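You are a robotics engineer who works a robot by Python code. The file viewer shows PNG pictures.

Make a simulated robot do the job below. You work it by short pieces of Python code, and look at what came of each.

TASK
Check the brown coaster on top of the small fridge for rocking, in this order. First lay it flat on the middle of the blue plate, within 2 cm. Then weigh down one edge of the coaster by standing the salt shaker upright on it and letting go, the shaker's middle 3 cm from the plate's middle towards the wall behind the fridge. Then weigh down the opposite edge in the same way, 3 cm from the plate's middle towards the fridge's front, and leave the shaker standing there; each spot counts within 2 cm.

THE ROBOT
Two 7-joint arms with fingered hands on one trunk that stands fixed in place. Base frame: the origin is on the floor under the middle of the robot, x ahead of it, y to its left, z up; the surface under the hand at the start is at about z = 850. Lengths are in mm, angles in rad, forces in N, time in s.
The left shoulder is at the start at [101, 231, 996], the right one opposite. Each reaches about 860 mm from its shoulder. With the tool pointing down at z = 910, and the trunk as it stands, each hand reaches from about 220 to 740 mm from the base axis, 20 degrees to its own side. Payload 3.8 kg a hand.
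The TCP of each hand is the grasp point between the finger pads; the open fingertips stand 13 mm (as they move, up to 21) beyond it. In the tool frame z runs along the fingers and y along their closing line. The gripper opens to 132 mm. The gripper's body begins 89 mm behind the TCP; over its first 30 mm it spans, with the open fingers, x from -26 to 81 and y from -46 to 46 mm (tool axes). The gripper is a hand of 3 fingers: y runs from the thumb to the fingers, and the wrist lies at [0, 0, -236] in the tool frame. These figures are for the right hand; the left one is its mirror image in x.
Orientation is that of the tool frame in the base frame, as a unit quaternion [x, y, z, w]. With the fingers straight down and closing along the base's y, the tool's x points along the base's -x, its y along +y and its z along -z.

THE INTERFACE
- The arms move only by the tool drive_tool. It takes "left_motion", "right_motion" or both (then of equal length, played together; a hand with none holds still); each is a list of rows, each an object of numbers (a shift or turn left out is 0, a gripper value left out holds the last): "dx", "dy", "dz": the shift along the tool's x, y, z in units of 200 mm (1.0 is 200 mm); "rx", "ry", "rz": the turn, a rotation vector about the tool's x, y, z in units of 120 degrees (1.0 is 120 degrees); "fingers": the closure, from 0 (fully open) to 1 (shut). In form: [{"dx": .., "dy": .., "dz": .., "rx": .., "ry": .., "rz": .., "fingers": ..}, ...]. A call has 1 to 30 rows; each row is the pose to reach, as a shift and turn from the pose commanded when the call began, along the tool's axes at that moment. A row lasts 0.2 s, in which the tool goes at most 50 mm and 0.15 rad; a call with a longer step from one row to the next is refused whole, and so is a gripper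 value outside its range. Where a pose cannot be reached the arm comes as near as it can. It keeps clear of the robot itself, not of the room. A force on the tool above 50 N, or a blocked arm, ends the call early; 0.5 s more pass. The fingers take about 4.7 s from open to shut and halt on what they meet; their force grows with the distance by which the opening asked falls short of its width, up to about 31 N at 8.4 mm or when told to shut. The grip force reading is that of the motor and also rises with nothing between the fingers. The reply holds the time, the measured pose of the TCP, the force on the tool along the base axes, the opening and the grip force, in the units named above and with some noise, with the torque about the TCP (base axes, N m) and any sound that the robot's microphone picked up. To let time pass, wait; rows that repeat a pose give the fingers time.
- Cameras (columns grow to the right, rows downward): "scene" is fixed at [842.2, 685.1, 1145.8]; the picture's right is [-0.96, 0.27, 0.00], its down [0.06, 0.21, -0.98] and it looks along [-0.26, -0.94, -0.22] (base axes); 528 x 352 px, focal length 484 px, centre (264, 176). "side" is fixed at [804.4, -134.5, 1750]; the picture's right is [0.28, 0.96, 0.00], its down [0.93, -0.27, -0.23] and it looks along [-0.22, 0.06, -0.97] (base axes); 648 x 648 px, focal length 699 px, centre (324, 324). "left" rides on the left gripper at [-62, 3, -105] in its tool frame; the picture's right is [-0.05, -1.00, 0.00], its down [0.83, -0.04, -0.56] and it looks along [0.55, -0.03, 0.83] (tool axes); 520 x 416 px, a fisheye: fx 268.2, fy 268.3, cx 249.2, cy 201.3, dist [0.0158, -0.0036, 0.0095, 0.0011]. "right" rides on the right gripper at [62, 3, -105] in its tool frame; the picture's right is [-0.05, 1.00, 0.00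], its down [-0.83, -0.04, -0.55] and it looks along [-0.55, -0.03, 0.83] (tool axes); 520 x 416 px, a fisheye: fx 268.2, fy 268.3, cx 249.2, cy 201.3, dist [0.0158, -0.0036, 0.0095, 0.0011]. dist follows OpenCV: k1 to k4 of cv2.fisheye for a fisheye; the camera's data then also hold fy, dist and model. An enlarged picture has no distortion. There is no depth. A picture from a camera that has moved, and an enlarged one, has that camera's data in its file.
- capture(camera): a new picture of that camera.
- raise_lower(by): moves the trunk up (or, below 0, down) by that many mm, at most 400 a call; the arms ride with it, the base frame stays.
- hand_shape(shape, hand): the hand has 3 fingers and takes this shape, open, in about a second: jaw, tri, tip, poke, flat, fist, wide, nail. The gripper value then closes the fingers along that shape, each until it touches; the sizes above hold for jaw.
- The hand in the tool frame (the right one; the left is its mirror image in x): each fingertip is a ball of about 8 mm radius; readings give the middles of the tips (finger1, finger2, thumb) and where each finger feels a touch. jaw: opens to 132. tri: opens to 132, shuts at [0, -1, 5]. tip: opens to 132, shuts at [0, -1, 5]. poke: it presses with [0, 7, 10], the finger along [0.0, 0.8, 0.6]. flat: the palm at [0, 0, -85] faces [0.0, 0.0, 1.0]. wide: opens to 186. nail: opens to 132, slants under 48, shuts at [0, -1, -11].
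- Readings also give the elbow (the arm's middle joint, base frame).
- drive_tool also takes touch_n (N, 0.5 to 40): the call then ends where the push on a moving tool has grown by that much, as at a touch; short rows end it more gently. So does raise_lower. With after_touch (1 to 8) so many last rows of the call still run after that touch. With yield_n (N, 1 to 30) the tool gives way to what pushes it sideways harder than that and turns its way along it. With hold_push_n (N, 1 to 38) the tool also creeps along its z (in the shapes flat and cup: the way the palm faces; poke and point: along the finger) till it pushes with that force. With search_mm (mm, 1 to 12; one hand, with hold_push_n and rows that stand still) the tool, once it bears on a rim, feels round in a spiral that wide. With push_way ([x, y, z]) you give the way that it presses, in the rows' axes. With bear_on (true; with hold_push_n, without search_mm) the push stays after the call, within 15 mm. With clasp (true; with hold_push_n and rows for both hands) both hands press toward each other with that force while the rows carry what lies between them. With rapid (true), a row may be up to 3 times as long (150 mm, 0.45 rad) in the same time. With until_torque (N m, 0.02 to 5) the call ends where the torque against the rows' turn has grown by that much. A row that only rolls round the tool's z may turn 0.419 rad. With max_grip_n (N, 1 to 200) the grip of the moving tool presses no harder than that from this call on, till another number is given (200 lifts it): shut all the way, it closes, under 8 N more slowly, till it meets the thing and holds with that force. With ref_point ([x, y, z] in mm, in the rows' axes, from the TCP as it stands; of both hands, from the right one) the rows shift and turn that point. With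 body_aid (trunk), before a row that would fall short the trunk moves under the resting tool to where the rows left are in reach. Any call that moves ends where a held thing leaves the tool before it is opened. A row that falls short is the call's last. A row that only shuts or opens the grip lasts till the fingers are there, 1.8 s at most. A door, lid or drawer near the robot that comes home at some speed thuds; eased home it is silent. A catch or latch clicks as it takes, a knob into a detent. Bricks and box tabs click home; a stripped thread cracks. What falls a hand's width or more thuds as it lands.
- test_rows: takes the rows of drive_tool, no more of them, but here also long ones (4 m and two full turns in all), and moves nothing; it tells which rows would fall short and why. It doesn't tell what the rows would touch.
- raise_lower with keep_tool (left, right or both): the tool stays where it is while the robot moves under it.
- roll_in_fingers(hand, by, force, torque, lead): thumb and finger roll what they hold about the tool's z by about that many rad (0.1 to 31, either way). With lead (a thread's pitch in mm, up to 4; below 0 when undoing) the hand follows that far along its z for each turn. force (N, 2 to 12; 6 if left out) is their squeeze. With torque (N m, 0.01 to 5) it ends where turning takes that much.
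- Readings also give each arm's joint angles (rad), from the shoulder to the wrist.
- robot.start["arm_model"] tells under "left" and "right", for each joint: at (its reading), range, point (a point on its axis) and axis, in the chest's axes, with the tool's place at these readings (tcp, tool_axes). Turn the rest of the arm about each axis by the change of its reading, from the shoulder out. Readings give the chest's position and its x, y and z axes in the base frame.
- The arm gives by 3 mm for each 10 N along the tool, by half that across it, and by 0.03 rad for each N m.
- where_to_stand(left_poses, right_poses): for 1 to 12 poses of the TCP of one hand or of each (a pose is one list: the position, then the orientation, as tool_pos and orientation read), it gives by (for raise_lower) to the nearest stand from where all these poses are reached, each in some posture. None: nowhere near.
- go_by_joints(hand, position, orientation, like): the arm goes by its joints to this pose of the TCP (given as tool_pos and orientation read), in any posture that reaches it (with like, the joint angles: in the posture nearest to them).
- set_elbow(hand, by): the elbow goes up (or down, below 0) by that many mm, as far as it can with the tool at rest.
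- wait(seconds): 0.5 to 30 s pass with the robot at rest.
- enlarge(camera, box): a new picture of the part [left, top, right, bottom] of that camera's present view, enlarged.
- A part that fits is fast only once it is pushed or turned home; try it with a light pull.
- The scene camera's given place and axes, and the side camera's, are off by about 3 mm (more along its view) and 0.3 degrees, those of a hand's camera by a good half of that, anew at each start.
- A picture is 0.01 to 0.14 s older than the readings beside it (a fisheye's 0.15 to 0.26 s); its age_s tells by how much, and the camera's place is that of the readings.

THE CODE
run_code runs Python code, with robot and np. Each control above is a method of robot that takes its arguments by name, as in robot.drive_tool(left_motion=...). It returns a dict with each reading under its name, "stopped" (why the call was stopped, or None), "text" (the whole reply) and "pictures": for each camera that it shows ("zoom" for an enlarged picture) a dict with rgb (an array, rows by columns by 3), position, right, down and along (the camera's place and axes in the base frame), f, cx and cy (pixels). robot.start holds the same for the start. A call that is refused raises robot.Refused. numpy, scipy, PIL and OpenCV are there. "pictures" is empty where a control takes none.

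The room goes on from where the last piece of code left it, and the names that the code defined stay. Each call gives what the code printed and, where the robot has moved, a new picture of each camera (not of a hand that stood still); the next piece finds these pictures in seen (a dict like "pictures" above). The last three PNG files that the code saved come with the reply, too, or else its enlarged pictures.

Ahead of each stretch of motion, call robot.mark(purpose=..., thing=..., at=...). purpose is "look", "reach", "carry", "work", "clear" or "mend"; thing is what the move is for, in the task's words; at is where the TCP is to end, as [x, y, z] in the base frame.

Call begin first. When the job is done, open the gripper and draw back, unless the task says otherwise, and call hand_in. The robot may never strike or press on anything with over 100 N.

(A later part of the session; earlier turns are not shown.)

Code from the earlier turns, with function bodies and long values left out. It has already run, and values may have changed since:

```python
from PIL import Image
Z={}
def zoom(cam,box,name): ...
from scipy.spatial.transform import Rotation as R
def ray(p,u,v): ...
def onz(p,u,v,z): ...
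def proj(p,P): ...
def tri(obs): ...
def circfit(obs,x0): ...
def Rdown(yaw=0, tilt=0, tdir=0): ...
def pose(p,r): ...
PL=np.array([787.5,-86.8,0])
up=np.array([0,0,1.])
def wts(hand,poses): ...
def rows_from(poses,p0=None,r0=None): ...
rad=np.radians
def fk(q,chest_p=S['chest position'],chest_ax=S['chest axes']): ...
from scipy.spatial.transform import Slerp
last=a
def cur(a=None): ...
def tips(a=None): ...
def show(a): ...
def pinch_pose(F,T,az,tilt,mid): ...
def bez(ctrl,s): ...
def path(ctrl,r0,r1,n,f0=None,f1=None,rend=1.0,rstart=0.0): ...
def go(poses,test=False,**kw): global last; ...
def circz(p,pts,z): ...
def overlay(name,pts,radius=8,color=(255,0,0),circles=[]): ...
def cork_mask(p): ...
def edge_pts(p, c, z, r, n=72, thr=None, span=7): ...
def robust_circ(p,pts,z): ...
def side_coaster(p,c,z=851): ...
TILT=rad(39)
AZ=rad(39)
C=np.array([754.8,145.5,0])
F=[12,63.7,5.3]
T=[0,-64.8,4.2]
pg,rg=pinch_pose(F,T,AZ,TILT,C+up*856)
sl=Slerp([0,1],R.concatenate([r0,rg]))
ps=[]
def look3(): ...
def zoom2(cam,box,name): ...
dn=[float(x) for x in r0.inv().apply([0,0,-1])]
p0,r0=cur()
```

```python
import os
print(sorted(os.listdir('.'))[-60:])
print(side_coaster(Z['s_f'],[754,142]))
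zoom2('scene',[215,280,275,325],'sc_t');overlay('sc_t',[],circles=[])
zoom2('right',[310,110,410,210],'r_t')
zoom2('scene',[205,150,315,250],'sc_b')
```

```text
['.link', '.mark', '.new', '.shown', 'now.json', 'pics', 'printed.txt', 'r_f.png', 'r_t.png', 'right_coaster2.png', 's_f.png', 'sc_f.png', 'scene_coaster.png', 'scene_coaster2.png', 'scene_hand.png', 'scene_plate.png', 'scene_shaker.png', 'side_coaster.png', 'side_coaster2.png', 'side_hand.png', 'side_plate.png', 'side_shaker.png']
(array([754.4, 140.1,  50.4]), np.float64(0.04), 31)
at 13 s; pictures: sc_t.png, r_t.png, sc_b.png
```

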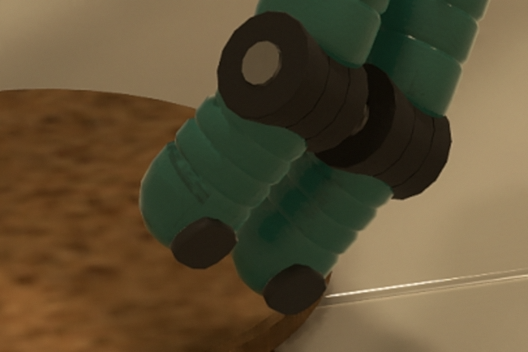

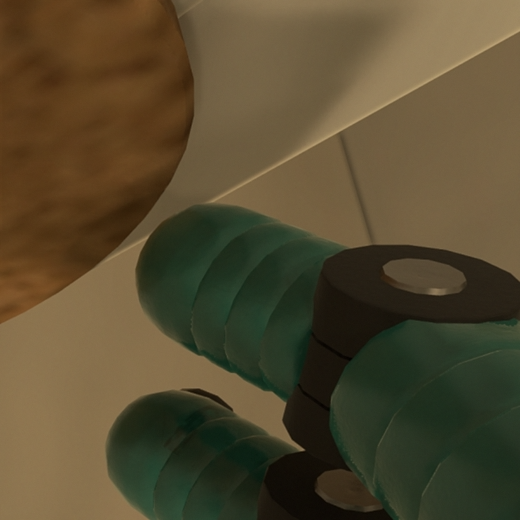

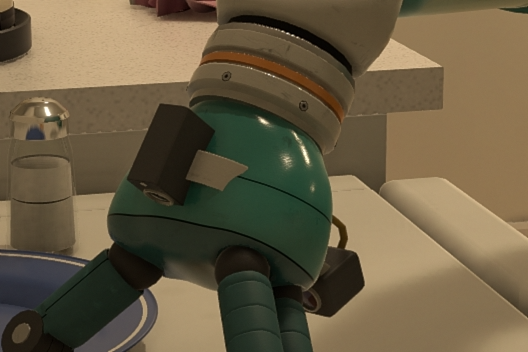

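```python
p0,r0=cur()
for a_,b_ in [((370,213),(127,176)),((401,176),(152,181))]:
    X,e=tri([(Z['s_f'],*a_),(Z['sc_b'],*b_)]);print(np.round(r0.inv().apply(X-p0),1),np.round(e,1))
C=np.array([755.8,143.3,0])
def pinch_pose2(F,T,az,tilt,mid,flip):
    F=np.array(F,float);T=np.array(T,float);u=(F-T)/np.linalg.norm(F-T)
    ax=np.cross(u,[0,1,0]); Ra=R.from_rotvec(ax/max(np.linalg.norm(ax),1e-9)*np.arccos(u[1]))
    r=Rdown(az+(np.pi if flip else 0),tilt,az)*Ra
    return np.array(mid)-r.apply((F+T)/2),r
pl=np.array(last['left_tool_pos']);rl=R.from_quat(last['left_orientation'])
for t in [60,67]:
  for azc in [-10,-30]:
    pc,rc=pinch_pose2([12,60,5],[0,-60,4],rad(azc),rad(t),C+up*858,False)
    pp,rp=pinch_pose2([12,60,5],[0,-60,4],rad(-28),rad(t),PL+up*866,False)
    print('left',t,azc,robot.test_rows(left_motion=rows_from([(pc+up*40,rc),(pc,rc),(pc+up*30,rc),(pp+up*25,rp),(pp,rp)],pl,rl),right_motion=rows_from([(np.array([600,-250,980.]),r0)]*5,p0,r0))['text'])
  pc,rc=pinch_pose2([-12,60,5],[0,-60,4],rad(38),rad(t),C+up*858,True)
  pp,rp=pinch_pose2([-12,60,5],[0,-60,4],rad(14),rad(t),PL+up*866,True)
  rm=Rdown(rad(38),rad(50),rad(38))
  seq=[(p0+up*60,rm),(p0+up*80,rm*R.from_euler('z',-1.5)),(pc+up*60,rm*R.from_euler('z',-3)),(pc+up*40,rc),(pc,rc),(pc+up*30,rc),(pp+up*25,rp),(pp,rp)]
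  print('right',t,end=' ');go(seq,test=True)
```

```text
[ -41.6   -7.6 -104.8] [0.4 0.4]
[ -41.7    4.5 -104.2] [0.6 0.6]
left 60 -10 every row is in reach
left fingertips at the last pose, as now bent (base frame): [[832.0, -30.0, 890.0], [822.0, -23.0, 869.0], [751.0, -154.0, 867.0]]
right fingertips at the last pose, as now bent (base frame): [[566.0, -212.0, 972.0], [582.0, -203.0, 987.0], [632.0, -291.0, 974.0]]
left 60 -30 every row is in reach
left fingertips at the last pose, as now bent (base frame): [[832.0, -30.0, 890.0], [822.0, -23.0, 869.0], [751.0, -154.0, 867.0]]
right fingertips at the last pose, as now bent (base frame): [[566.0, -212.0, 972.0], [582.0, -203.0, 987.0], [632.0, -291.0, 974.0]]
right 60 right hand would fall short: row 7 (row 7: the arm is stretched; short by 141.0 mm and 3.648 rad; another posture of the arm reaches the last pose; with body_aid the robot looks for a place from which the rows are in reach)
right fingertips at the last pose, as now bent (base frame): [[811.0, -132.0, 886.0], [799.0, -137.0, 865.0], [775.0, -38.0, 867.0]]
left 67 -10 every row is in reach
left fingertips at the last pose, as now bent (base frame): [[829.0, -29.0, 891.0], [822.0, -23.0, 869.0], [751.0, -154.0, 867.0]]
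right fingertips at the last pose, as now bent (base frame): [[566.0, -212.0, 972.0], [582.0, -203.0, 987.0], [632.0, -291.0, 974.0]]
left 67 -30 every row is in reach
left fingertips at the last pose, as now bent (base frame): [[829.0, -29.0, 891.0], [822.0, -23.0, 869.0], [751.0, -154.0, 867.0]]
right fingertips at the last pose, as now bent (base frame): [[566.0, -212.0, 972.0], [582.0, -203.0, 987.0], [632.0, -291.0, 974.0]]
right 67 right hand would fall short: row 7 (row 7: the arm is stretched; short by 145.0 mm and 3.77 rad; another posture of the arm reaches the last pose; with body_aid the robot looks for a place from which the rows are in reach)
right fingertips at the last pose, as now bent (base frame): [[809.0, -133.0, 887.0], [799.0, -137.0, 865.0], [775.0, -38.0, 867.0]]
at 13 s; pictures: scene, side
```

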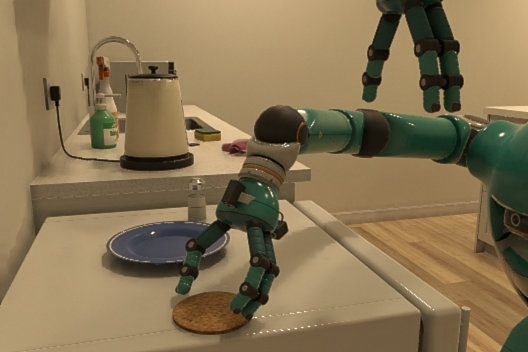

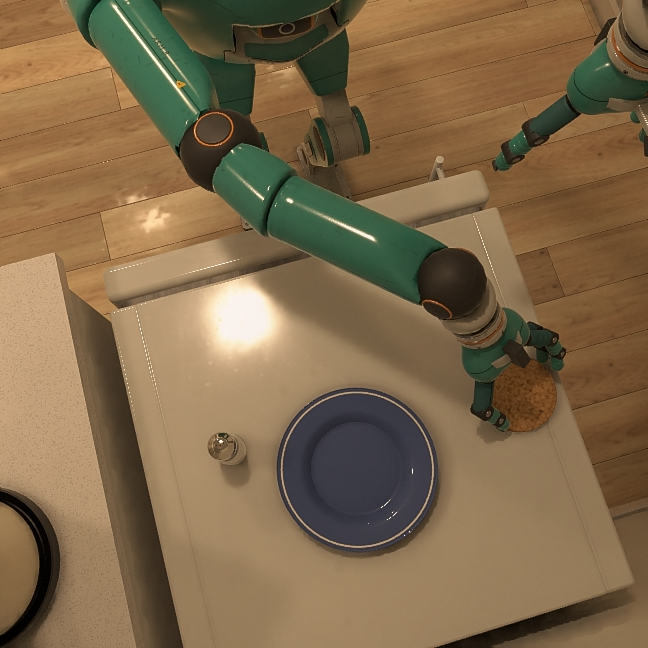

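```python
def cur(h='right',a=None):
    a=last if a is None else a
    return np.array(a[h+'_tool_pos'],float),R.from_quat(a[h+'_orientation'])
def tips(h='right',a=None):
    a=last if a is None else a
    p,r=cur(h,a); return p+r.apply(np.array(a[h+'_fingertips'],float))
def show(a,hands):
    other=[h for h in('left','right') if h not in hands]
    print('\n'.join(l for l in a['text'].split('\n') if not any(l.startswith(o+'_') for o in other) and not l.startswith('chest axes')))
    for h in hands: print(h,'tips base',np.round(tips(h,a),1).tolist())
def go(left=None,right=None,test=True,only_test=False,**kw):
    global last
    m={}
    for h,ps in(('left',left),('right',right)):
        if ps is not None: m[h+'_motion']=rows_from(ps,*cur(h))
    if test:
        t=robot.test_rows(**m)['text']
        if only_test or 'every row is in reach' not in t: print(t); return None
    last=robot.drive_tool(**m,**kw); show(last,[k[:-7] for k in m]); return last
SH=np.array([722.,-232.,0])
TILT=rad(67);AZ=rad(-38)
F=[12.3,66,5.2];T=[-0.2,-66.5,4.1]
pl1,rl1=pinch_pose(F,T,AZ,TILT,C+up*886)
pl0,rl0=cur('left');pr0,rr0=cur('right')
rs=Rdown(rad(3),rad(45),rad(3));pr1=SH+up*905-rs.apply([0,0,100])
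n=24
pr=path([pr0,pr0+[-20,-12,75],[630,0,990],pr1],rr0,rs,17,0.35,0.40);pr+=[pr[-1]]*(n-len(pr))
pl_=path([pl0,pl0+[90,10,-40],pl1+[-35,25,70],pl1],rl0,rl1,17,0,0.12,rend=0.9);pl_=[(pl0,rl0,0)]*(n-len(pl_))+pl_
robot.mark(purpose='mend',thing='brown coaster',at=[float(x) for x in np.round(pl1-up*27)])
print(pl1,pr1)
go(left=pl_,right=pr)
def look3(h='left',sb=[444,312,594,462],cb=[140,240,310,352]):
    zoom2('side',sb,'s_f');overlay('s_f',tips(h))
    zoom2('scene',cb,'sc_f');overlay('sc_f',tips(h))
    zoom2(h,[90,70,420,334],'r_f');overlay('r_f',tips(h))
look3();print(side_coaster(Z['s_f'],[754,140]))
```

```text
[754.06834163 144.19891872 893.38111133] [ 651.38622841 -235.70071096  975.71067812]
clock: 18.1
left_tool_pos: [754.2, 143.5, 893.7]
left_orientation: [0.307, 0.775, -0.154, 0.53]
left_ft_force: [-0.6, -0.5, 1.0]
left_wrist_torque: [-0.01, -0.01, -0.02]
left_finger_gap: 113.8
left_finger_force: 0.0
left_shape: jaw
left_fingertips: [[-11.4, 65.6, 4.2], [12.8, 65.9, 5.0], [0.1, -67.5, 3.4]]
left_joint angles: [2.061, 1.312, -1.466, 1.588, -1.663, 0.274, -1.41]
left_elbow: [341.1, 453.0, 1019.9]
right_tool_pos: [652.0, -236.8, 976.3]
right_orientation: [-0.024, 0.924, 0.01, 0.38]
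right_ft_force: [-0.5, 0.5, -0.1]
right_wrist_torque: [0.0, -0.01, 0.02]
right_finger_gap: 80.9
right_finger_force: 0.0
right_shape: tip
right_fingertips: [[12.5, 48.1, 4.6], [-11.8, 48.1, 5.3], [-0.3, -49.3, 3.5]]
right_joint angles: [2.36, 1.47, -1.358, 1.892, -1.831, 1.257, 2.548]
right_elbow: [298.2, -471.9, 1084.6]
left joints allow a turn about the tool's z of: [2.967, -4.538]
right joints allow a turn about the tool's z of: [0.349, -5.585]
trunk travel left (down, up): [-274.0, 207.0]
chest position: [59.4, 0.3, 977.3]
left tips base [[802.0, 187.7, 908.2], [796.8, 195.0, 885.7], [713.5, 90.0, 886.4]]
right tips base [[643.9, -189.1, 964.2], [661.6, -188.1, 980.8], [657.2, -285.9, 974.0]]
(array([754.5, 140.1,  50.4]), np.float64(0.09), 69)
at 18 s; pictures: scene, right, left, side, s_f.png, sc_f.png, r_f.png
```

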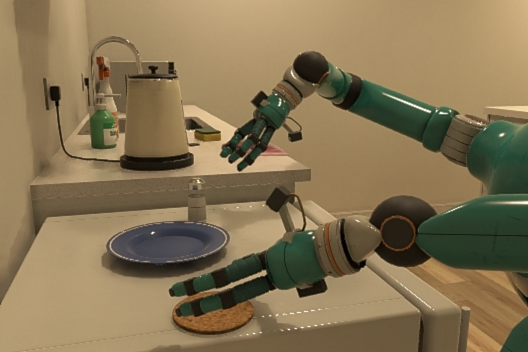

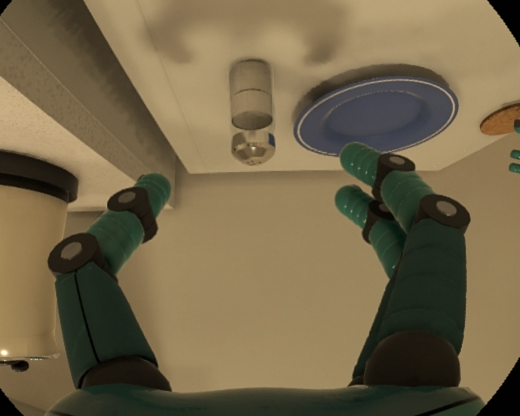

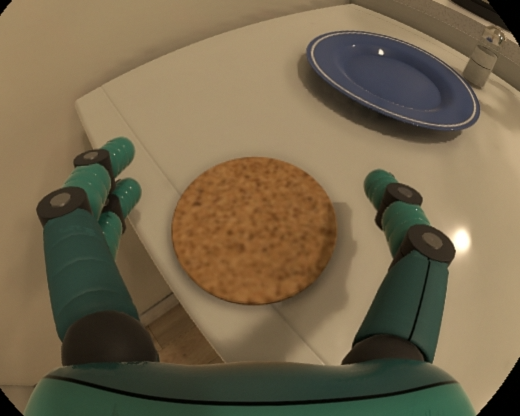

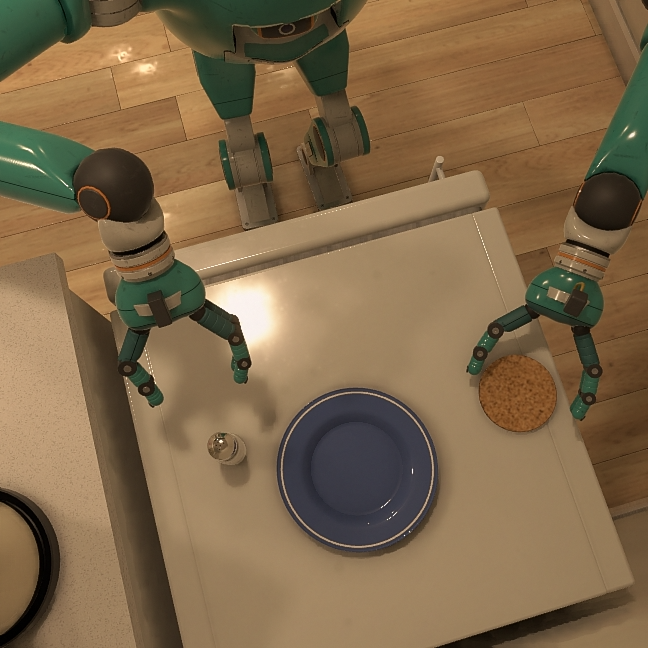

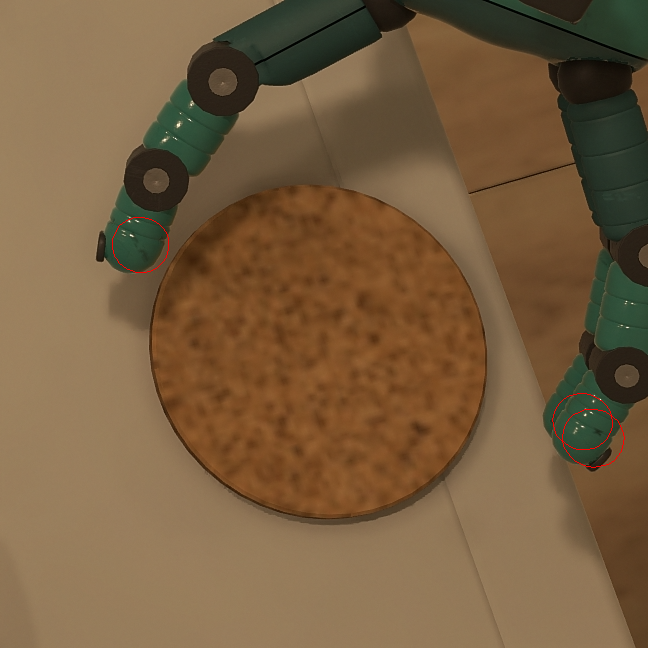

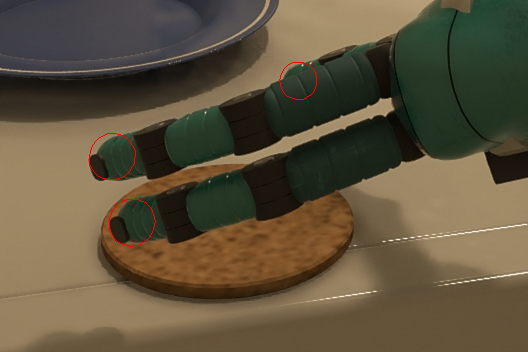

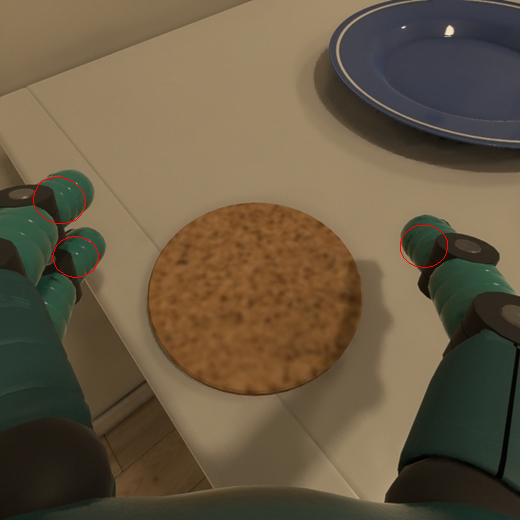

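```python
C=np.array([755.,141.7,0])
F=[12.4,65.9,4.8];T=[0,-67.5,3.7]
pg,rg=pinch_pose(F,T,AZ,TILT,C+up*858.5)
p0,r0=cur('left');print(pg,p0,(rg*r0.inv()).as_rotvec())
ps=[]
for i,z in enumerate([25,21,16.5,12,8,5.5,3.8,2.6,1.7,.9,.1,-.7,-1.5,-2.3,-3.1,-3.9,-4.7,-5.5]):
    s=min((i+1)/3,1);p=p0+(pg-p0)*s;p[2]=pg[2]+z
    ps.append((p,r0))
robot.mark(purpose='mend',thing='brown coaster',at=[float(x) for x in np.round(pg)])
go(left=ps,touch_n=3)
look3();print(side_coaster(Z['s_f'],[754,140]))
```

```text
[753.95296468 142.75638968 865.91149498] [754.2 143.5 893.7] [ 0.00124022 -0.00107989  0.00494097]
clock: 22.0
left_tool_pos: [753.3, 143.1, 866.0]
left_orientation: [0.307, 0.775, -0.156, 0.53]
left_ft_force: [0.0, -0.5, 0.6]
left_wrist_torque: [-0.1, 0.06, 0.0]
left_finger_gap: 117.1
left_finger_force: 0.0
left_shape: jaw
left_fingertips: [[-12.7, 65.3, 6.1], [11.2, 65.6, 6.1], [0.1, -67.5, 3.4]]
left_touch: [-, -, [6.0, -73.1, 12.6]]
left_joint angles: [2.0, 1.295, -1.461, 1.59, -1.775, 0.232, -1.328]
left_elbow: [346.5, 451.7, 1007.8]
left joints allow a turn about the tool's z of: [2.967, -5.585]
trunk travel left (down, up): [-274.0, 208.0]
chest position: [59.3, 0.3, 977.3]
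stopped in row 17 (left hand): the force on the tool changed by as much as was asked; the commanded pose now lies on the row's line, as far along as the tool got
left tips base [[802.8, 185.5, 880.7], [797.0, 193.2, 858.8], [712.5, 89.7, 858.9]]
(array([754.6, 140. ,  50.3]), np.float64(0.1), 72)
at 22 s; pictures: scene, left, side, s_f.png, sc_f.png, r_f.png
```

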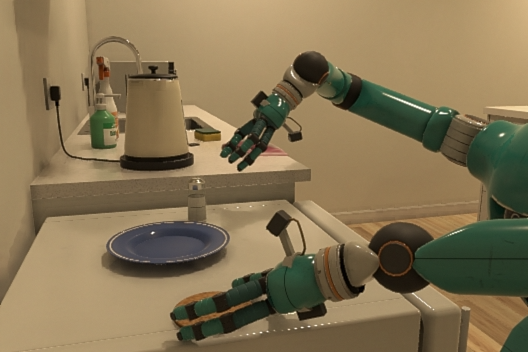

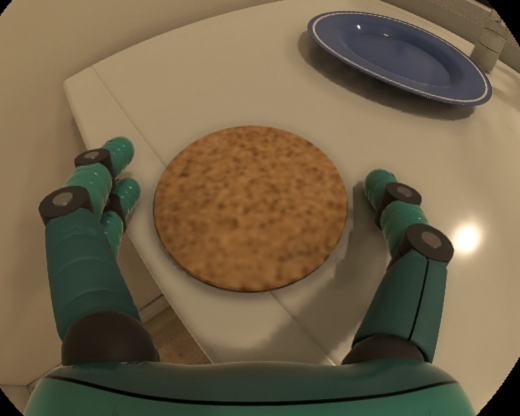

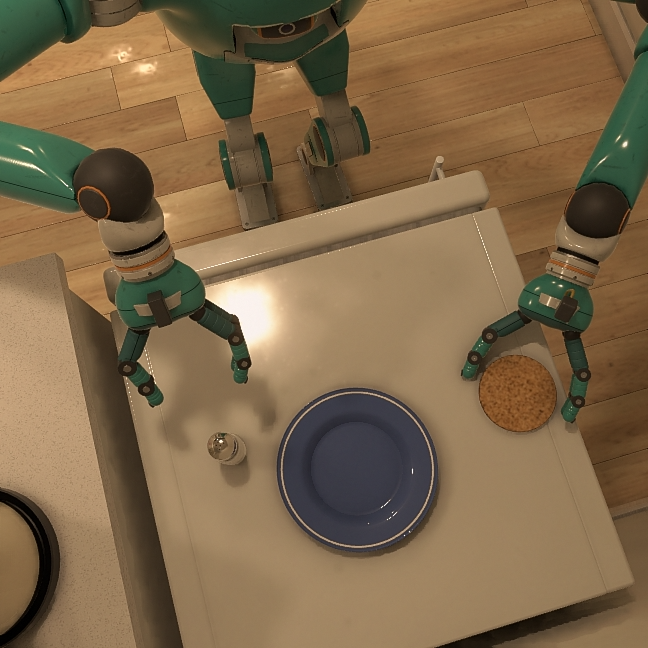

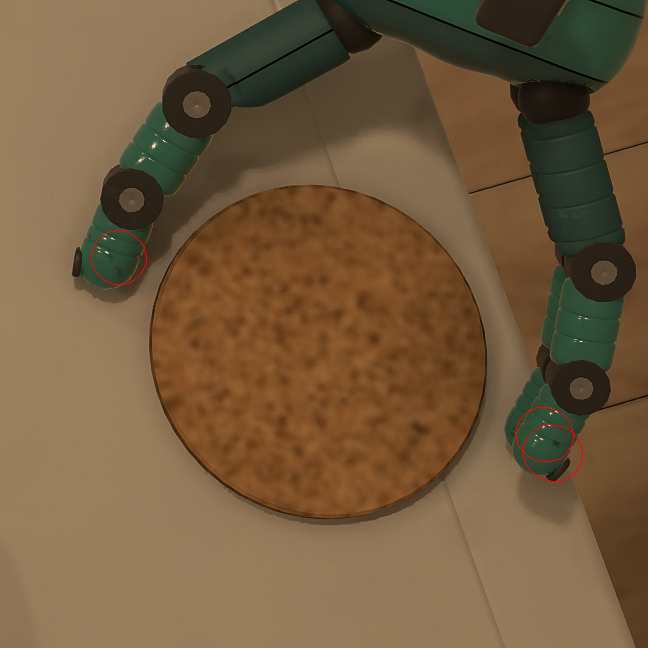

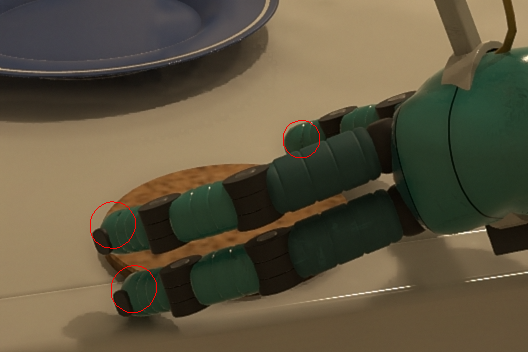

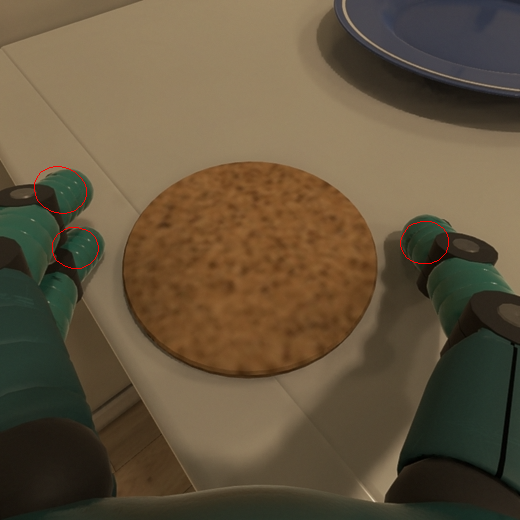

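```python
p0,r0=cur('left')
dn=[float(x) for x in r0.inv().apply([0,0,-1])]
go(left=[(p0,r0,0.33)]*3,max_grip_n=3.5,hold_push_n=3.5,push_way=dn)
look3();print(side_coaster(Z['s_f'],[754,140]))
def contacts(h):
    p,r=cur(h)
    for t,c in zip(last[h+'_fingertips'],last.get(h+'_touch',[None]*3)):
        try:
            c=np.array(c,float);d=r.apply(c-np.array(t));print(' contact',np.round(p+r.apply(c),1),'rel',np.round(d,1),'angle',round(np.degrees(np.arctan2(-d[2],np.hypot(d[0],d[1])))))
        except Exception as e: pass
print(repr(last.get('left_touch')));contacts('left')
```

```text
clock: 23.9
left_tool_pos: [754.5, 143.0, 865.0]
left_orientation: [0.307, 0.774, -0.155, 0.532]
left_ft_force: [0.7, -0.9, 3.7]
left_mean force: [0.02, -0.34, 3.34]
left_wrist_torque: [-0.05, -0.01, 0.05]
left_finger_gap: 87.7
left_finger_force: 1.8
left_shape: jaw
left_fingertips: [[-11.6, 47.7, 6.3], [11.9, 52.7, 5.3], [-0.1, -56.2, 4.0]]
left_touch: [-, [13.8, 49.1, 6.3], [4.8, -54.1, 7.4]]
left_joint angles: [1.995, 1.292, -1.459, 1.585, -1.784, 0.225, -1.326]
left_elbow: [346.6, 450.6, 1006.7]
left joints allow a turn about the tool's z of: [2.967, -5.585]
trunk travel left (down, up): [-274.0, 208.0]
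chest position: [59.1, 0.2, 977.3]
left tips base [[792.5, 172.3, 877.4], [789.2, 183.9, 856.6], [721.5, 97.8, 858.7]]
(array([752.8, 138.1,  50.4]), np.float64(0.12), 60)
[None, [13.8, 49.1, 6.3], [4.8, -54.1, 7.4]]
 contact [787.1 181.2 854.1] rel [-2.  -2.7 -2.4] angle 36
 contact [724.1  99.  853. ] rel [ 2.6  1.2 -5.6] angle 63
at 24 s; pictures: scene, left, side, s_f.png, sc_f.png, r_f.png
```

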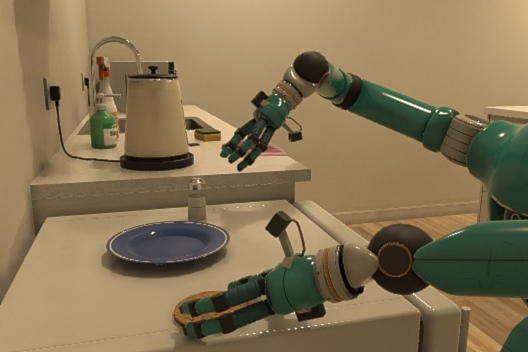

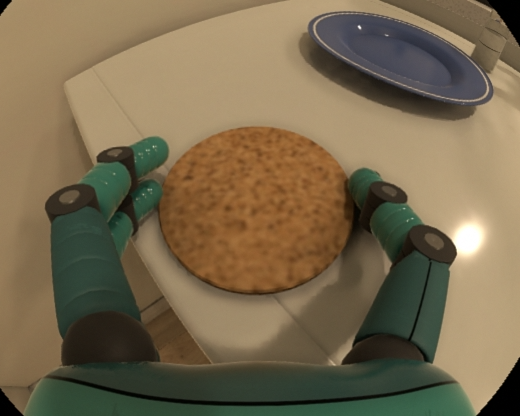

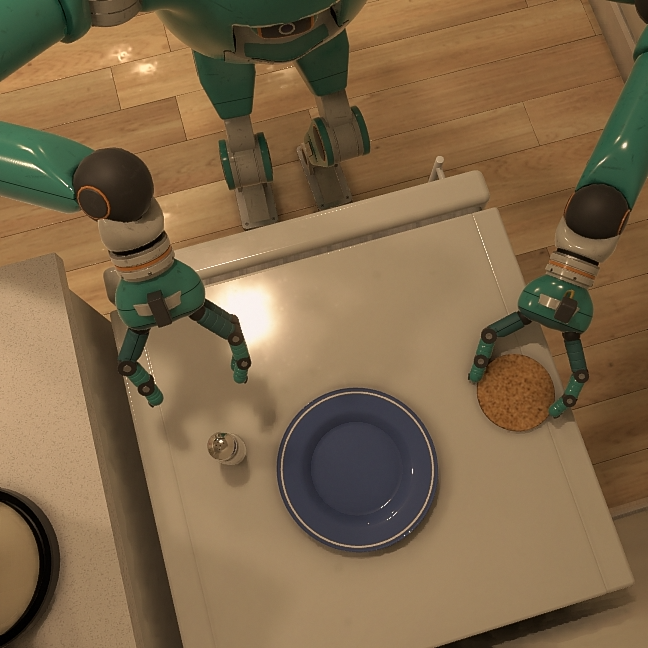

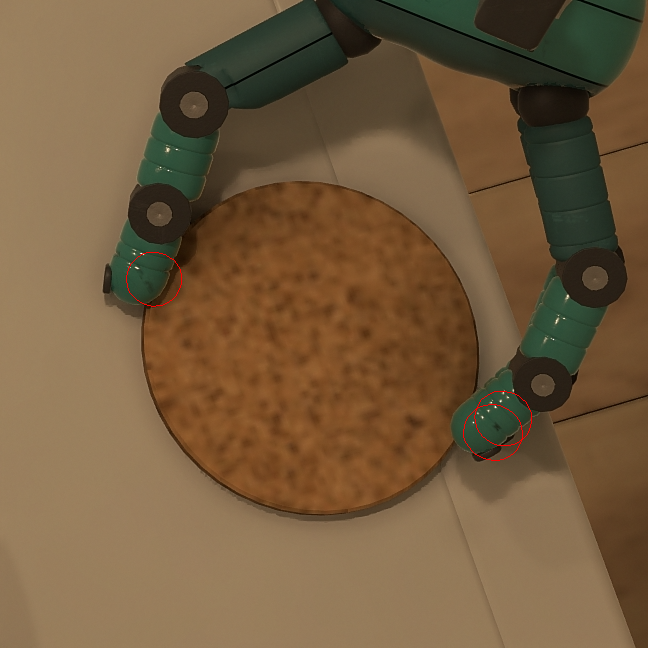

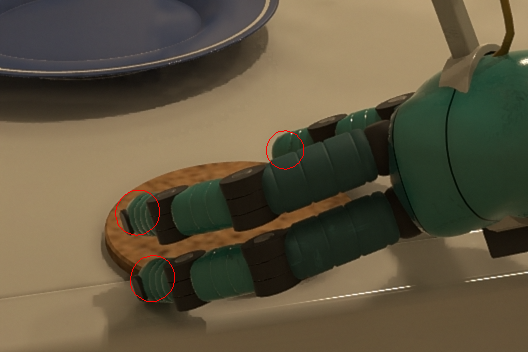

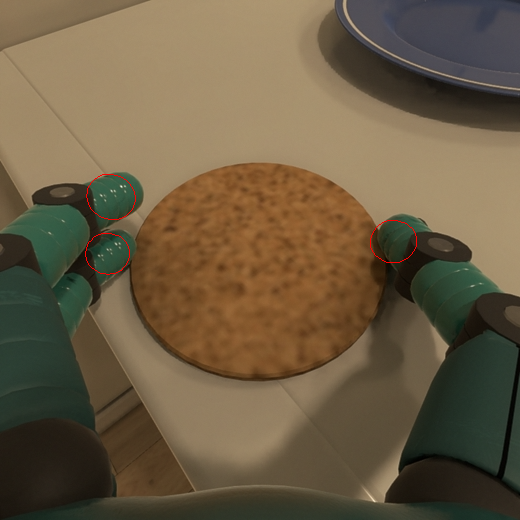

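```python
grasp_state=last
robot.mark(purpose='carry',thing='brown coaster',at=[788,-84,872])
p0,r0=cur('left')
go(left=[(p0+up*z,r0) for z in [2,5,9,13]])
look3();contacts('left')
```

```text
clock: 25.2
left_tool_pos: [753.5, 142.6, 875.6]
left_orientation: [0.307, 0.775, -0.155, 0.531]
left_ft_force: [0.2, 0.8, 0.0]
left_wrist_torque: [0.0, -0.02, 0.01]
left_finger_gap: 87.4
left_finger_force: 0.0
left_shape: jaw
left_fingertips: [[-12.1, 52.1, 5.6], [12.1, 51.9, 5.3], [-0.5, -54.3, 4.0]]
left_joint angles: [2.018, 1.3, -1.456, 1.588, -1.738, 0.251, -1.36]
left_elbow: [347.6, 448.8, 1013.2]
left joints allow a turn about the tool's z of: [2.967, -4.538]
trunk travel left (down, up): [-274.0, 208.0]
chest position: [59.4, 0.3, 977.3]
stopped in row 4 (left hand): the held thing left the tool; the commanded pose is now the measured one
left tips base [[793.9, 175.5, 889.0], [787.6, 183.0, 866.9], [721.8, 98.7, 869.9]]
at 25 s; pictures: scene, left, side, s_f.png, sc_f.png, r_f.png
```

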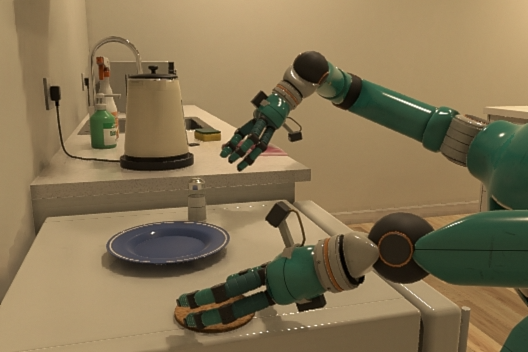

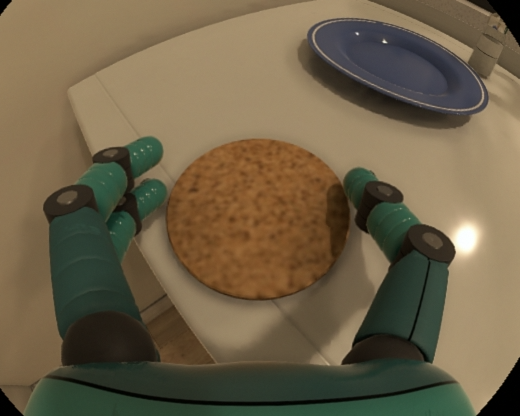

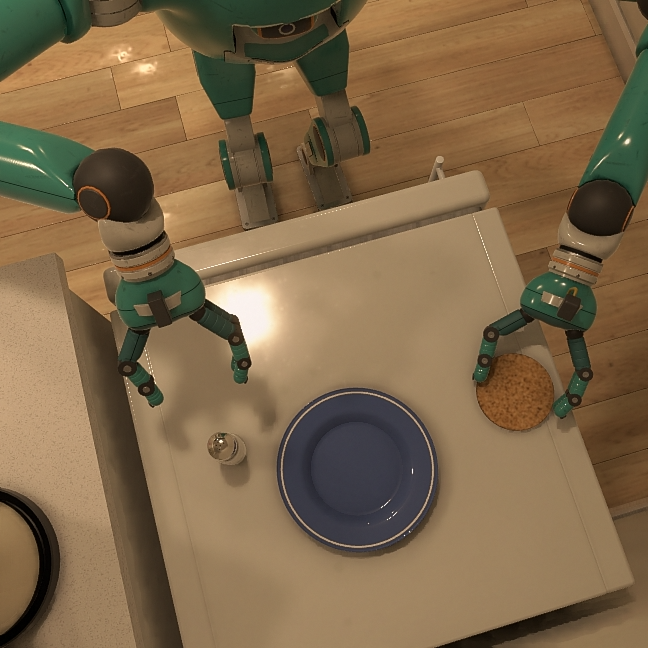

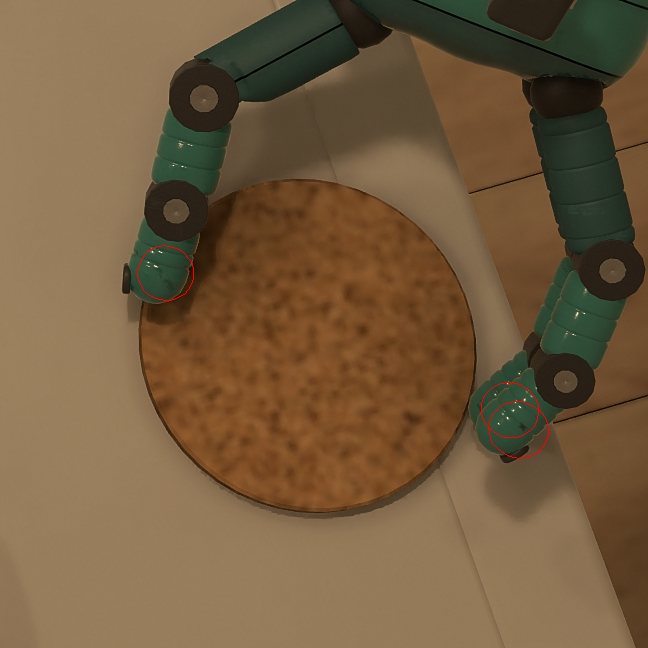

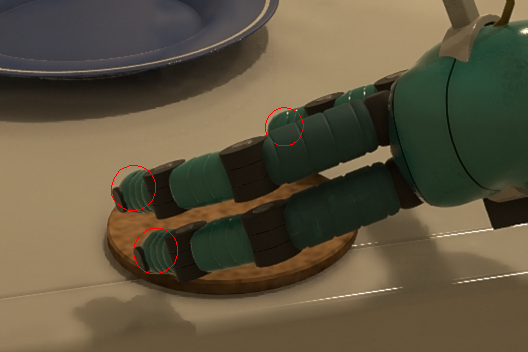

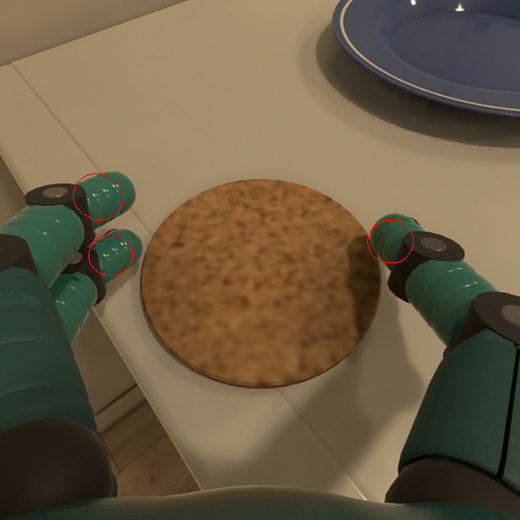

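```python
c=side_coaster(Z['s_f'],[752,138]);print(c)
C=np.array([c[0][0]+0.8,c[0][1]+2.0,0])
F=[12,57,5.3];T=[0,-58,4]
for t,az in [(78,-45),(78,-52),(78,-60),(80,-48)]:
    pc,rc=pinch_pose(F,T,rad(az),rad(t),C+up*856.5)
    pp,rp=pinch_pose(F,T,rad(-35),rad(67),PL+up*866)
    pm,rm=pinch_pose(F,T,rad(-40),rad(69),C+[0,-20,905])
    print(t,az,end=' ');go(left=[(pc+up*14,rc),(pc,rc),(pc+up*15,rc),(pm,rm),(pp+up*40,rp),(pp,rp)],only_test=True)
    print('   block',np.round(pc+rc.apply([[42,-7,-104],[42,7,-104]]),0).tolist(),'palm',np.round(pc+rc.apply([[26,0,-89],[26,-46,-89],[28,-46,-119]]),0).tolist())
print([np.round(onz(Z['r_f'],u,v,849.5),1) for u,v in [(130,375),(190,480)]])
```

```text
(array([751.9, 137.6,  50.4]), np.float64(0.1), 59)
78 -45 every row is in reach
left fingertips at the last pose, as now bent (base frame): [[825.0, -52.0, 887.0], [818.0, -44.0, 866.0], [757.0, -131.0, 867.0]]
   block [[669.0, 217.0, 843.0], [679.0, 227.0, 845.0]] palm [[686.0, 208.0, 857.0], [653.0, 176.0, 852.0], [632.0, 197.0, 856.0]]
78 -52 every row is in reach
left fingertips at the last pose, as now bent (base frame): [[825.0, -52.0, 887.0], [818.0, -44.0, 866.0], [757.0, -131.0, 867.0]]
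   block [[680.0, 227.0, 843.0], [691.0, 235.0, 845.0]] palm [[695.0, 216.0, 857.0], [659.0, 188.0, 852.0], [640.0, 212.0, 856.0]]
78 -60 every row is in reach
left fingertips at the last pose, as now bent (base frame): [[825.0, -52.0, 887.0], [818.0, -44.0, 866.0], [757.0, -131.0, 867.0]]
   block [[692.0, 236.0, 843.0], [705.0, 243.0, 845.0]] palm [[706.0, 223.0, 857.0], [666.0, 201.0, 852.0], [651.0, 227.0, 856.0]]
80 -48 every row is in reach
left fingertips at the last pose, as now bent (base frame): [[825.0, -52.0, 887.0], [818.0, -44.0, 866.0], [757.0, -131.0, 867.0]]
   block [[674.0, 221.0, 839.0], [684.0, 230.0, 841.0]] palm [[690.0, 212.0, 853.0], [656.0, 181.0, 848.0], [635.0, 203.0, 852.0]]
[array([749.4, 201.2, 849.5]), array([708.8, 201.7, 849.5])]
at 25 s; pictures: scene, side
```

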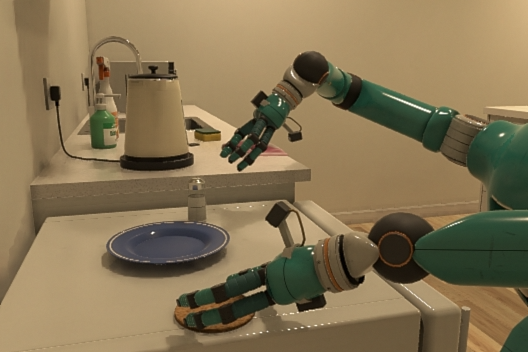

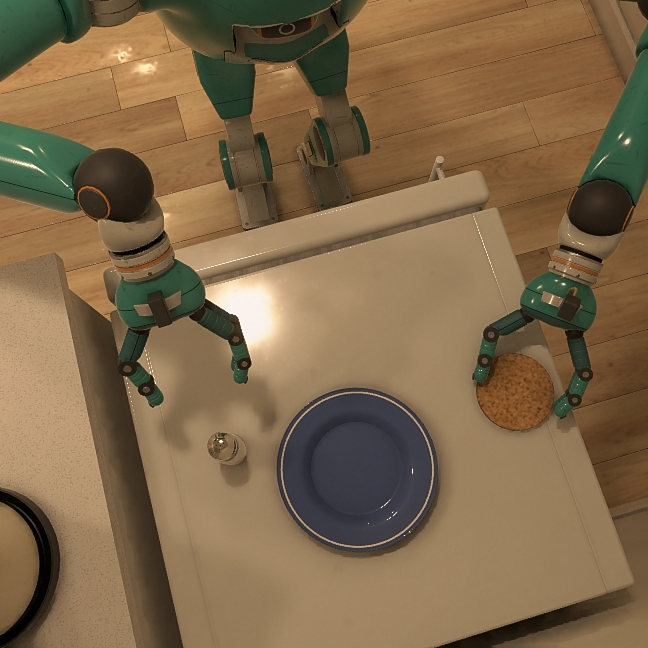

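```python
TILT=rad(79);AZ=rad(-52)
F=[12,60,5.4];T=[0.8,-61,4]   # thumb ball is about 1 mm larger
pg,rg=pinch_pose(F,T,AZ,TILT,C+up*857)
robot.mark(purpose='mend',thing='brown coaster',at=[float(x) for x in np.round(pg)])
p0,r0=cur('left');p1=pg+up*16
go(left=path([p0,(p0+p1)/2+up*6,p1],r0,rg,9,0.33,0.12),max_grip_n=10)
look3();print(side_coaster(Z['s_f'],[752,138]))
```

```text
clock: 27.4
left_tool_pos: [751.2, 142.0, 881.5]
left_orientation: [0.368, 0.678, -0.246, 0.586]
left_ft_force: [0.3, 0.5, -0.1]
left_wrist_torque: [0.01, -0.03, 0.02]
left_finger_gap: 115.7
left_finger_force: 0.0
left_shape: jaw
left_fingertips: [[-12.7, 66.0, 4.8], [11.5, 66.0, 5.0], [0.3, -67.2, 4.9]]
left_joint angles: [1.52, 1.145, -0.761, 1.405, -0.915, 0.452, -2.578]
left_elbow: [338.3, 452.4, 906.0]
left joints allow a turn about the tool's z of: [0.524, -6.283]
trunk travel left (down, up): [-274.0, 208.0]
chest position: [59.3, 0.3, 977.3]
left tips base [[806.7, 175.8, 899.4], [805.8, 180.7, 875.8], [701.2, 97.5, 873.7]]
(array([751.9, 137.6,  50.4]), np.float64(0.08), 72)
at 27 s; pictures: scene, left, side, s_f.png, sc_f.png, r_f.png
```

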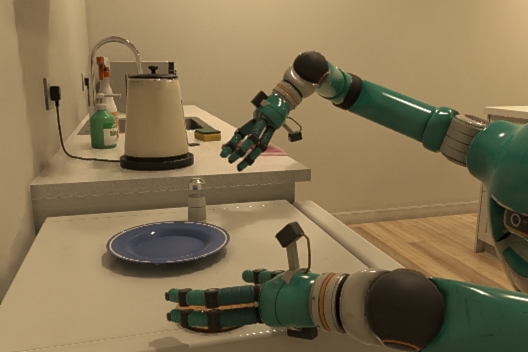

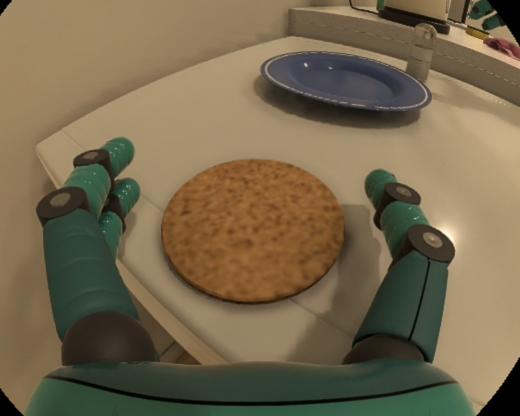

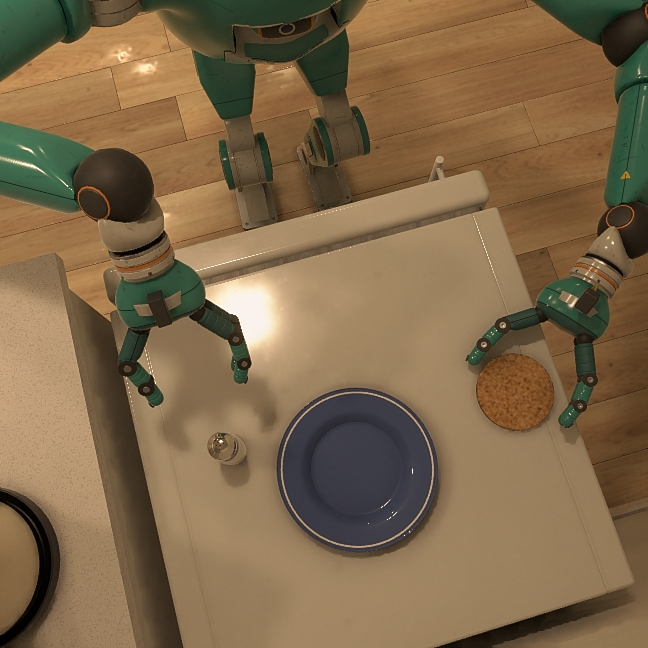

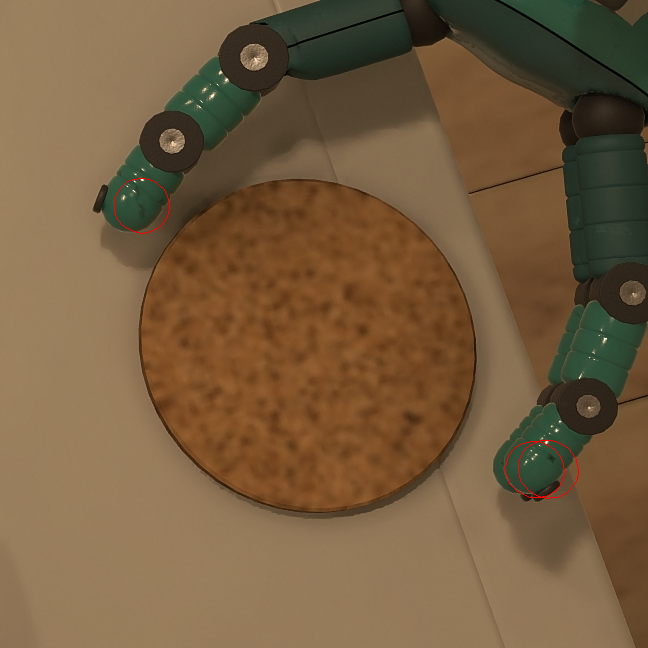

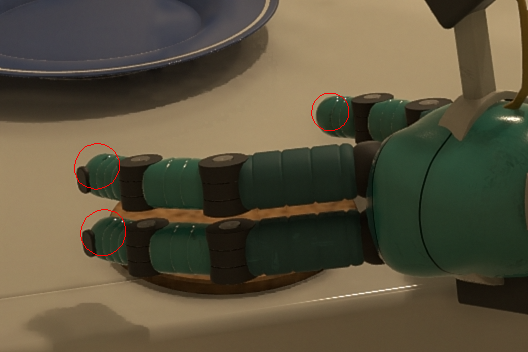

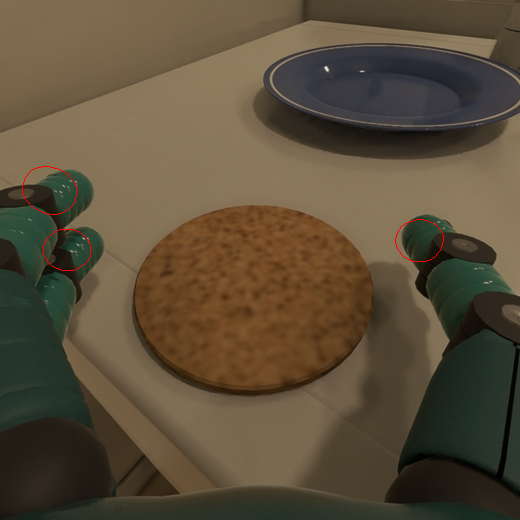

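```python
F=[11.9,66,5.2];T=[0.3,-67.2,4.3]
pg,rg=pinch_pose(F,T,AZ,TILT,C+up*857.5)
p0,r0=cur('left');print(pg,p0,(rg*r0.inv()).as_rotvec())
sl=Slerp([0,1],R.concatenate([r0,rg]))
ps=[]
for i,z in enumerate([14.5,11,7.5,4.8,3,1.8,.8,-.1,-1,-1.9,-2.8,-3.7,-4.6,-5.5,-6.4]):
    s=min((i+1)/3,1);p=p0+(pg-p0)*s;p[2]=pg[2]+z
    ps.append((p,sl(s)))
go(left=ps,touch_n=3)
look3();print(side_coaster(Z['s_f'],[752,138]));contacts('left')
```

```text
[750.57666986 142.37708142 864.42183415] [751.2 142.  881.5] [-0.0078184   0.00839119 -0.00375839]
clock: 30.1
left_tool_pos: [750.1, 142.3, 863.1]
left_orientation: [0.364, 0.68, -0.252, 0.584]
left_ft_force: [0.2, 0.3, 2.1]
left_wrist_torque: [-0.06, 0.05, -0.01]
left_finger_gap: 116.4
left_finger_force: 0.0
left_shape: jaw
left_fingertips: [[-12.7, 66.0, 4.8], [11.5, 66.0, 5.0], [0.3, -67.2, 4.9]]
left_touch: [-, [18.5, 64.7, 7.2], [8.3, -68.2, 5.6]]
left_joint angles: [1.484, 1.122, -0.74, 1.393, -0.908, 0.454, -2.609]
left_elbow: [334.4, 448.0, 895.4]
left joints allow a turn about the tool's z of: [0.524, -6.283]
trunk travel left (down, up): [-274.0, 208.0]
chest position: [59.2, 0.3, 977.3]
stopped in row 11 (left hand): the force on the tool changed by as much as was asked; the commanded pose now lies on the row's line, as far along as the tool got
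left tips base [[805.8, 176.2, 880.1], [804.7, 180.9, 856.3], [700.0, 97.8, 856.3]]
(array([752. , 137.6,  50.3]), np.float64(0.11), 72)
 contact [804.6 179.8 849. ] rel [-0.  -1.1 -7.4] angle 82
 contact [699.2  98.2 848.3] rel [-0.8  0.5 -8. ] angle 84
at 30 s; pictures: scene, left, side, s_f.png, sc_f.png, r_f.png
```

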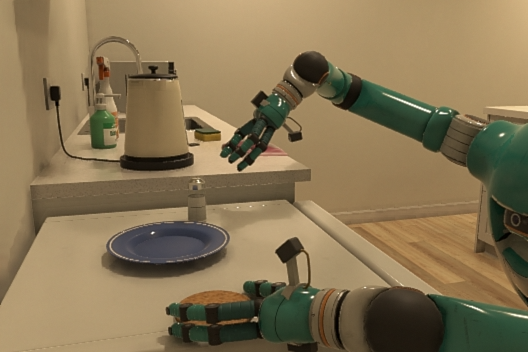

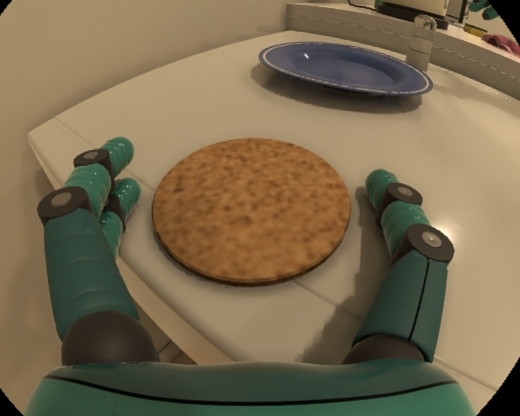

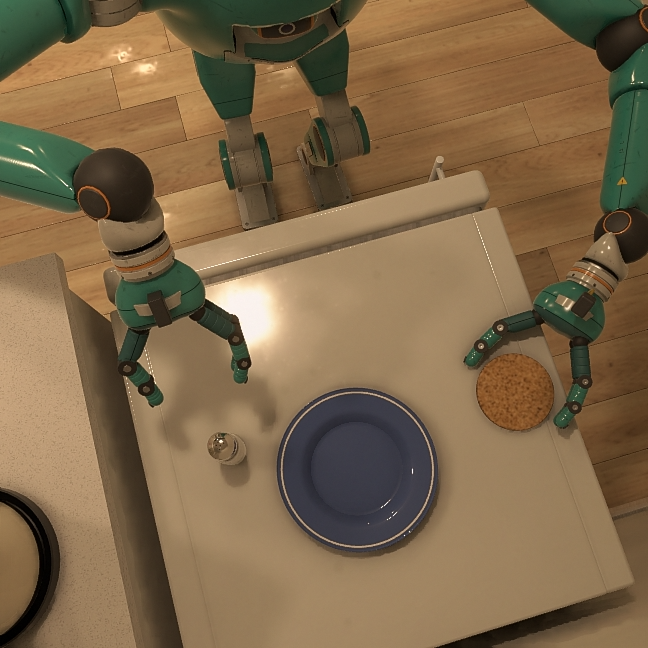

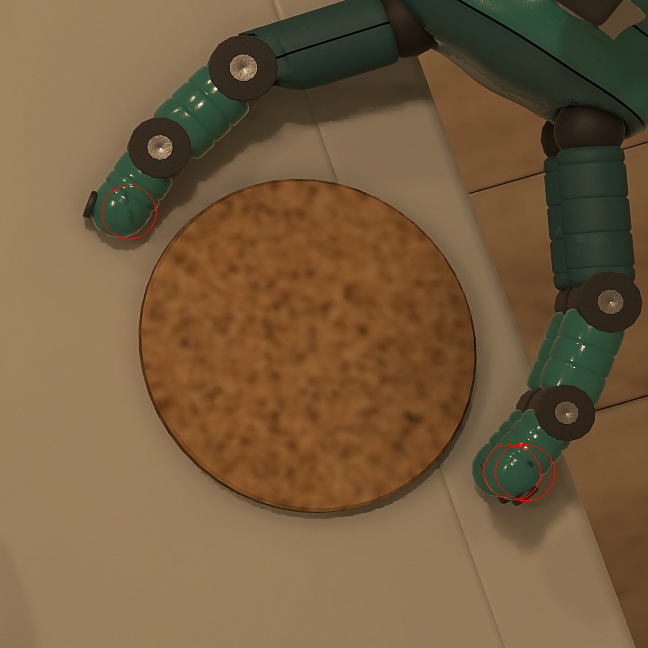

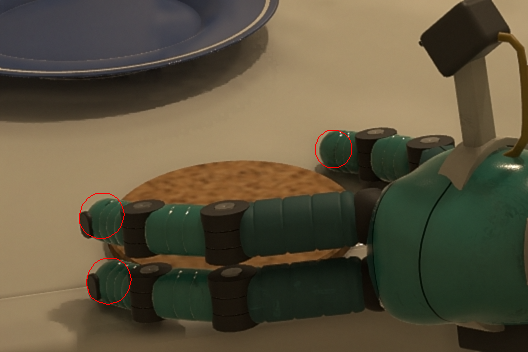

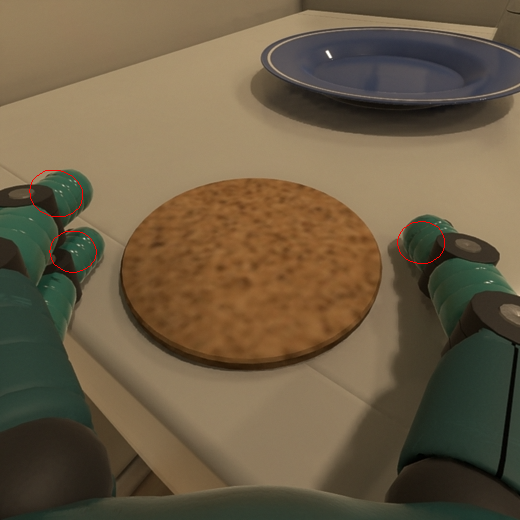

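```python
p0,r0=cur('left')
dn=[float(x) for x in r0.inv().apply([0,0,-1])]
go(left=[(p0,r0,0.28)]*3+[(p0,r0,0.43)]*2,max_grip_n=10,hold_push_n=5,push_way=dn)
look3();print(side_coaster(Z['s_f'],[752,138]));contacts('left')
```

```text
clock: 32.0
left_tool_pos: [751.0, 141.2, 864.0]
left_orientation: [0.366, 0.678, -0.252, 0.586]
left_ft_force: [0.1, -0.1, 5.0]
left_mean force: [0.63, -0.13, 5.08]
left_wrist_torque: [0.0, -0.07, -0.03]
left_finger_gap: 85.4
left_finger_force: 9.9
left_shape: jaw
left_fingertips: [[-12.5, 43.3, 6.2], [12.1, 57.3, 4.9], [0.0, -51.9, 3.9]]
left_touch: [-, [12.4, 53.0, 5.3], [4.2, -46.7, 4.7]]
left_joint angles: [1.477, 1.119, -0.733, 1.389, -0.906, 0.456, -2.621]
left_elbow: [332.6, 448.1, 891.0]
left joints allow a turn about the tool's z of: [0.524, -6.283]
trunk travel left (down, up): [-274.0, 208.0]
chest position: [59.1, 0.2, 977.3]
left tips base [[789.6, 160.1, 878.9], [798.8, 174.5, 856.2], [712.3, 106.8, 858.7]]
(array([753.8, 139.5,  50.4]), np.float64(0.1), 60)
 contact [795.6 171.7 855.5] rel [-3.2 -2.9 -0.7] angle 10
 contact [716.7 110.2 854.9] rel [ 4.4  3.4 -3.8] angle 34
at 32 s; pictures: scene, left, side, s_f.png, sc_f.png, r_f.png
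```

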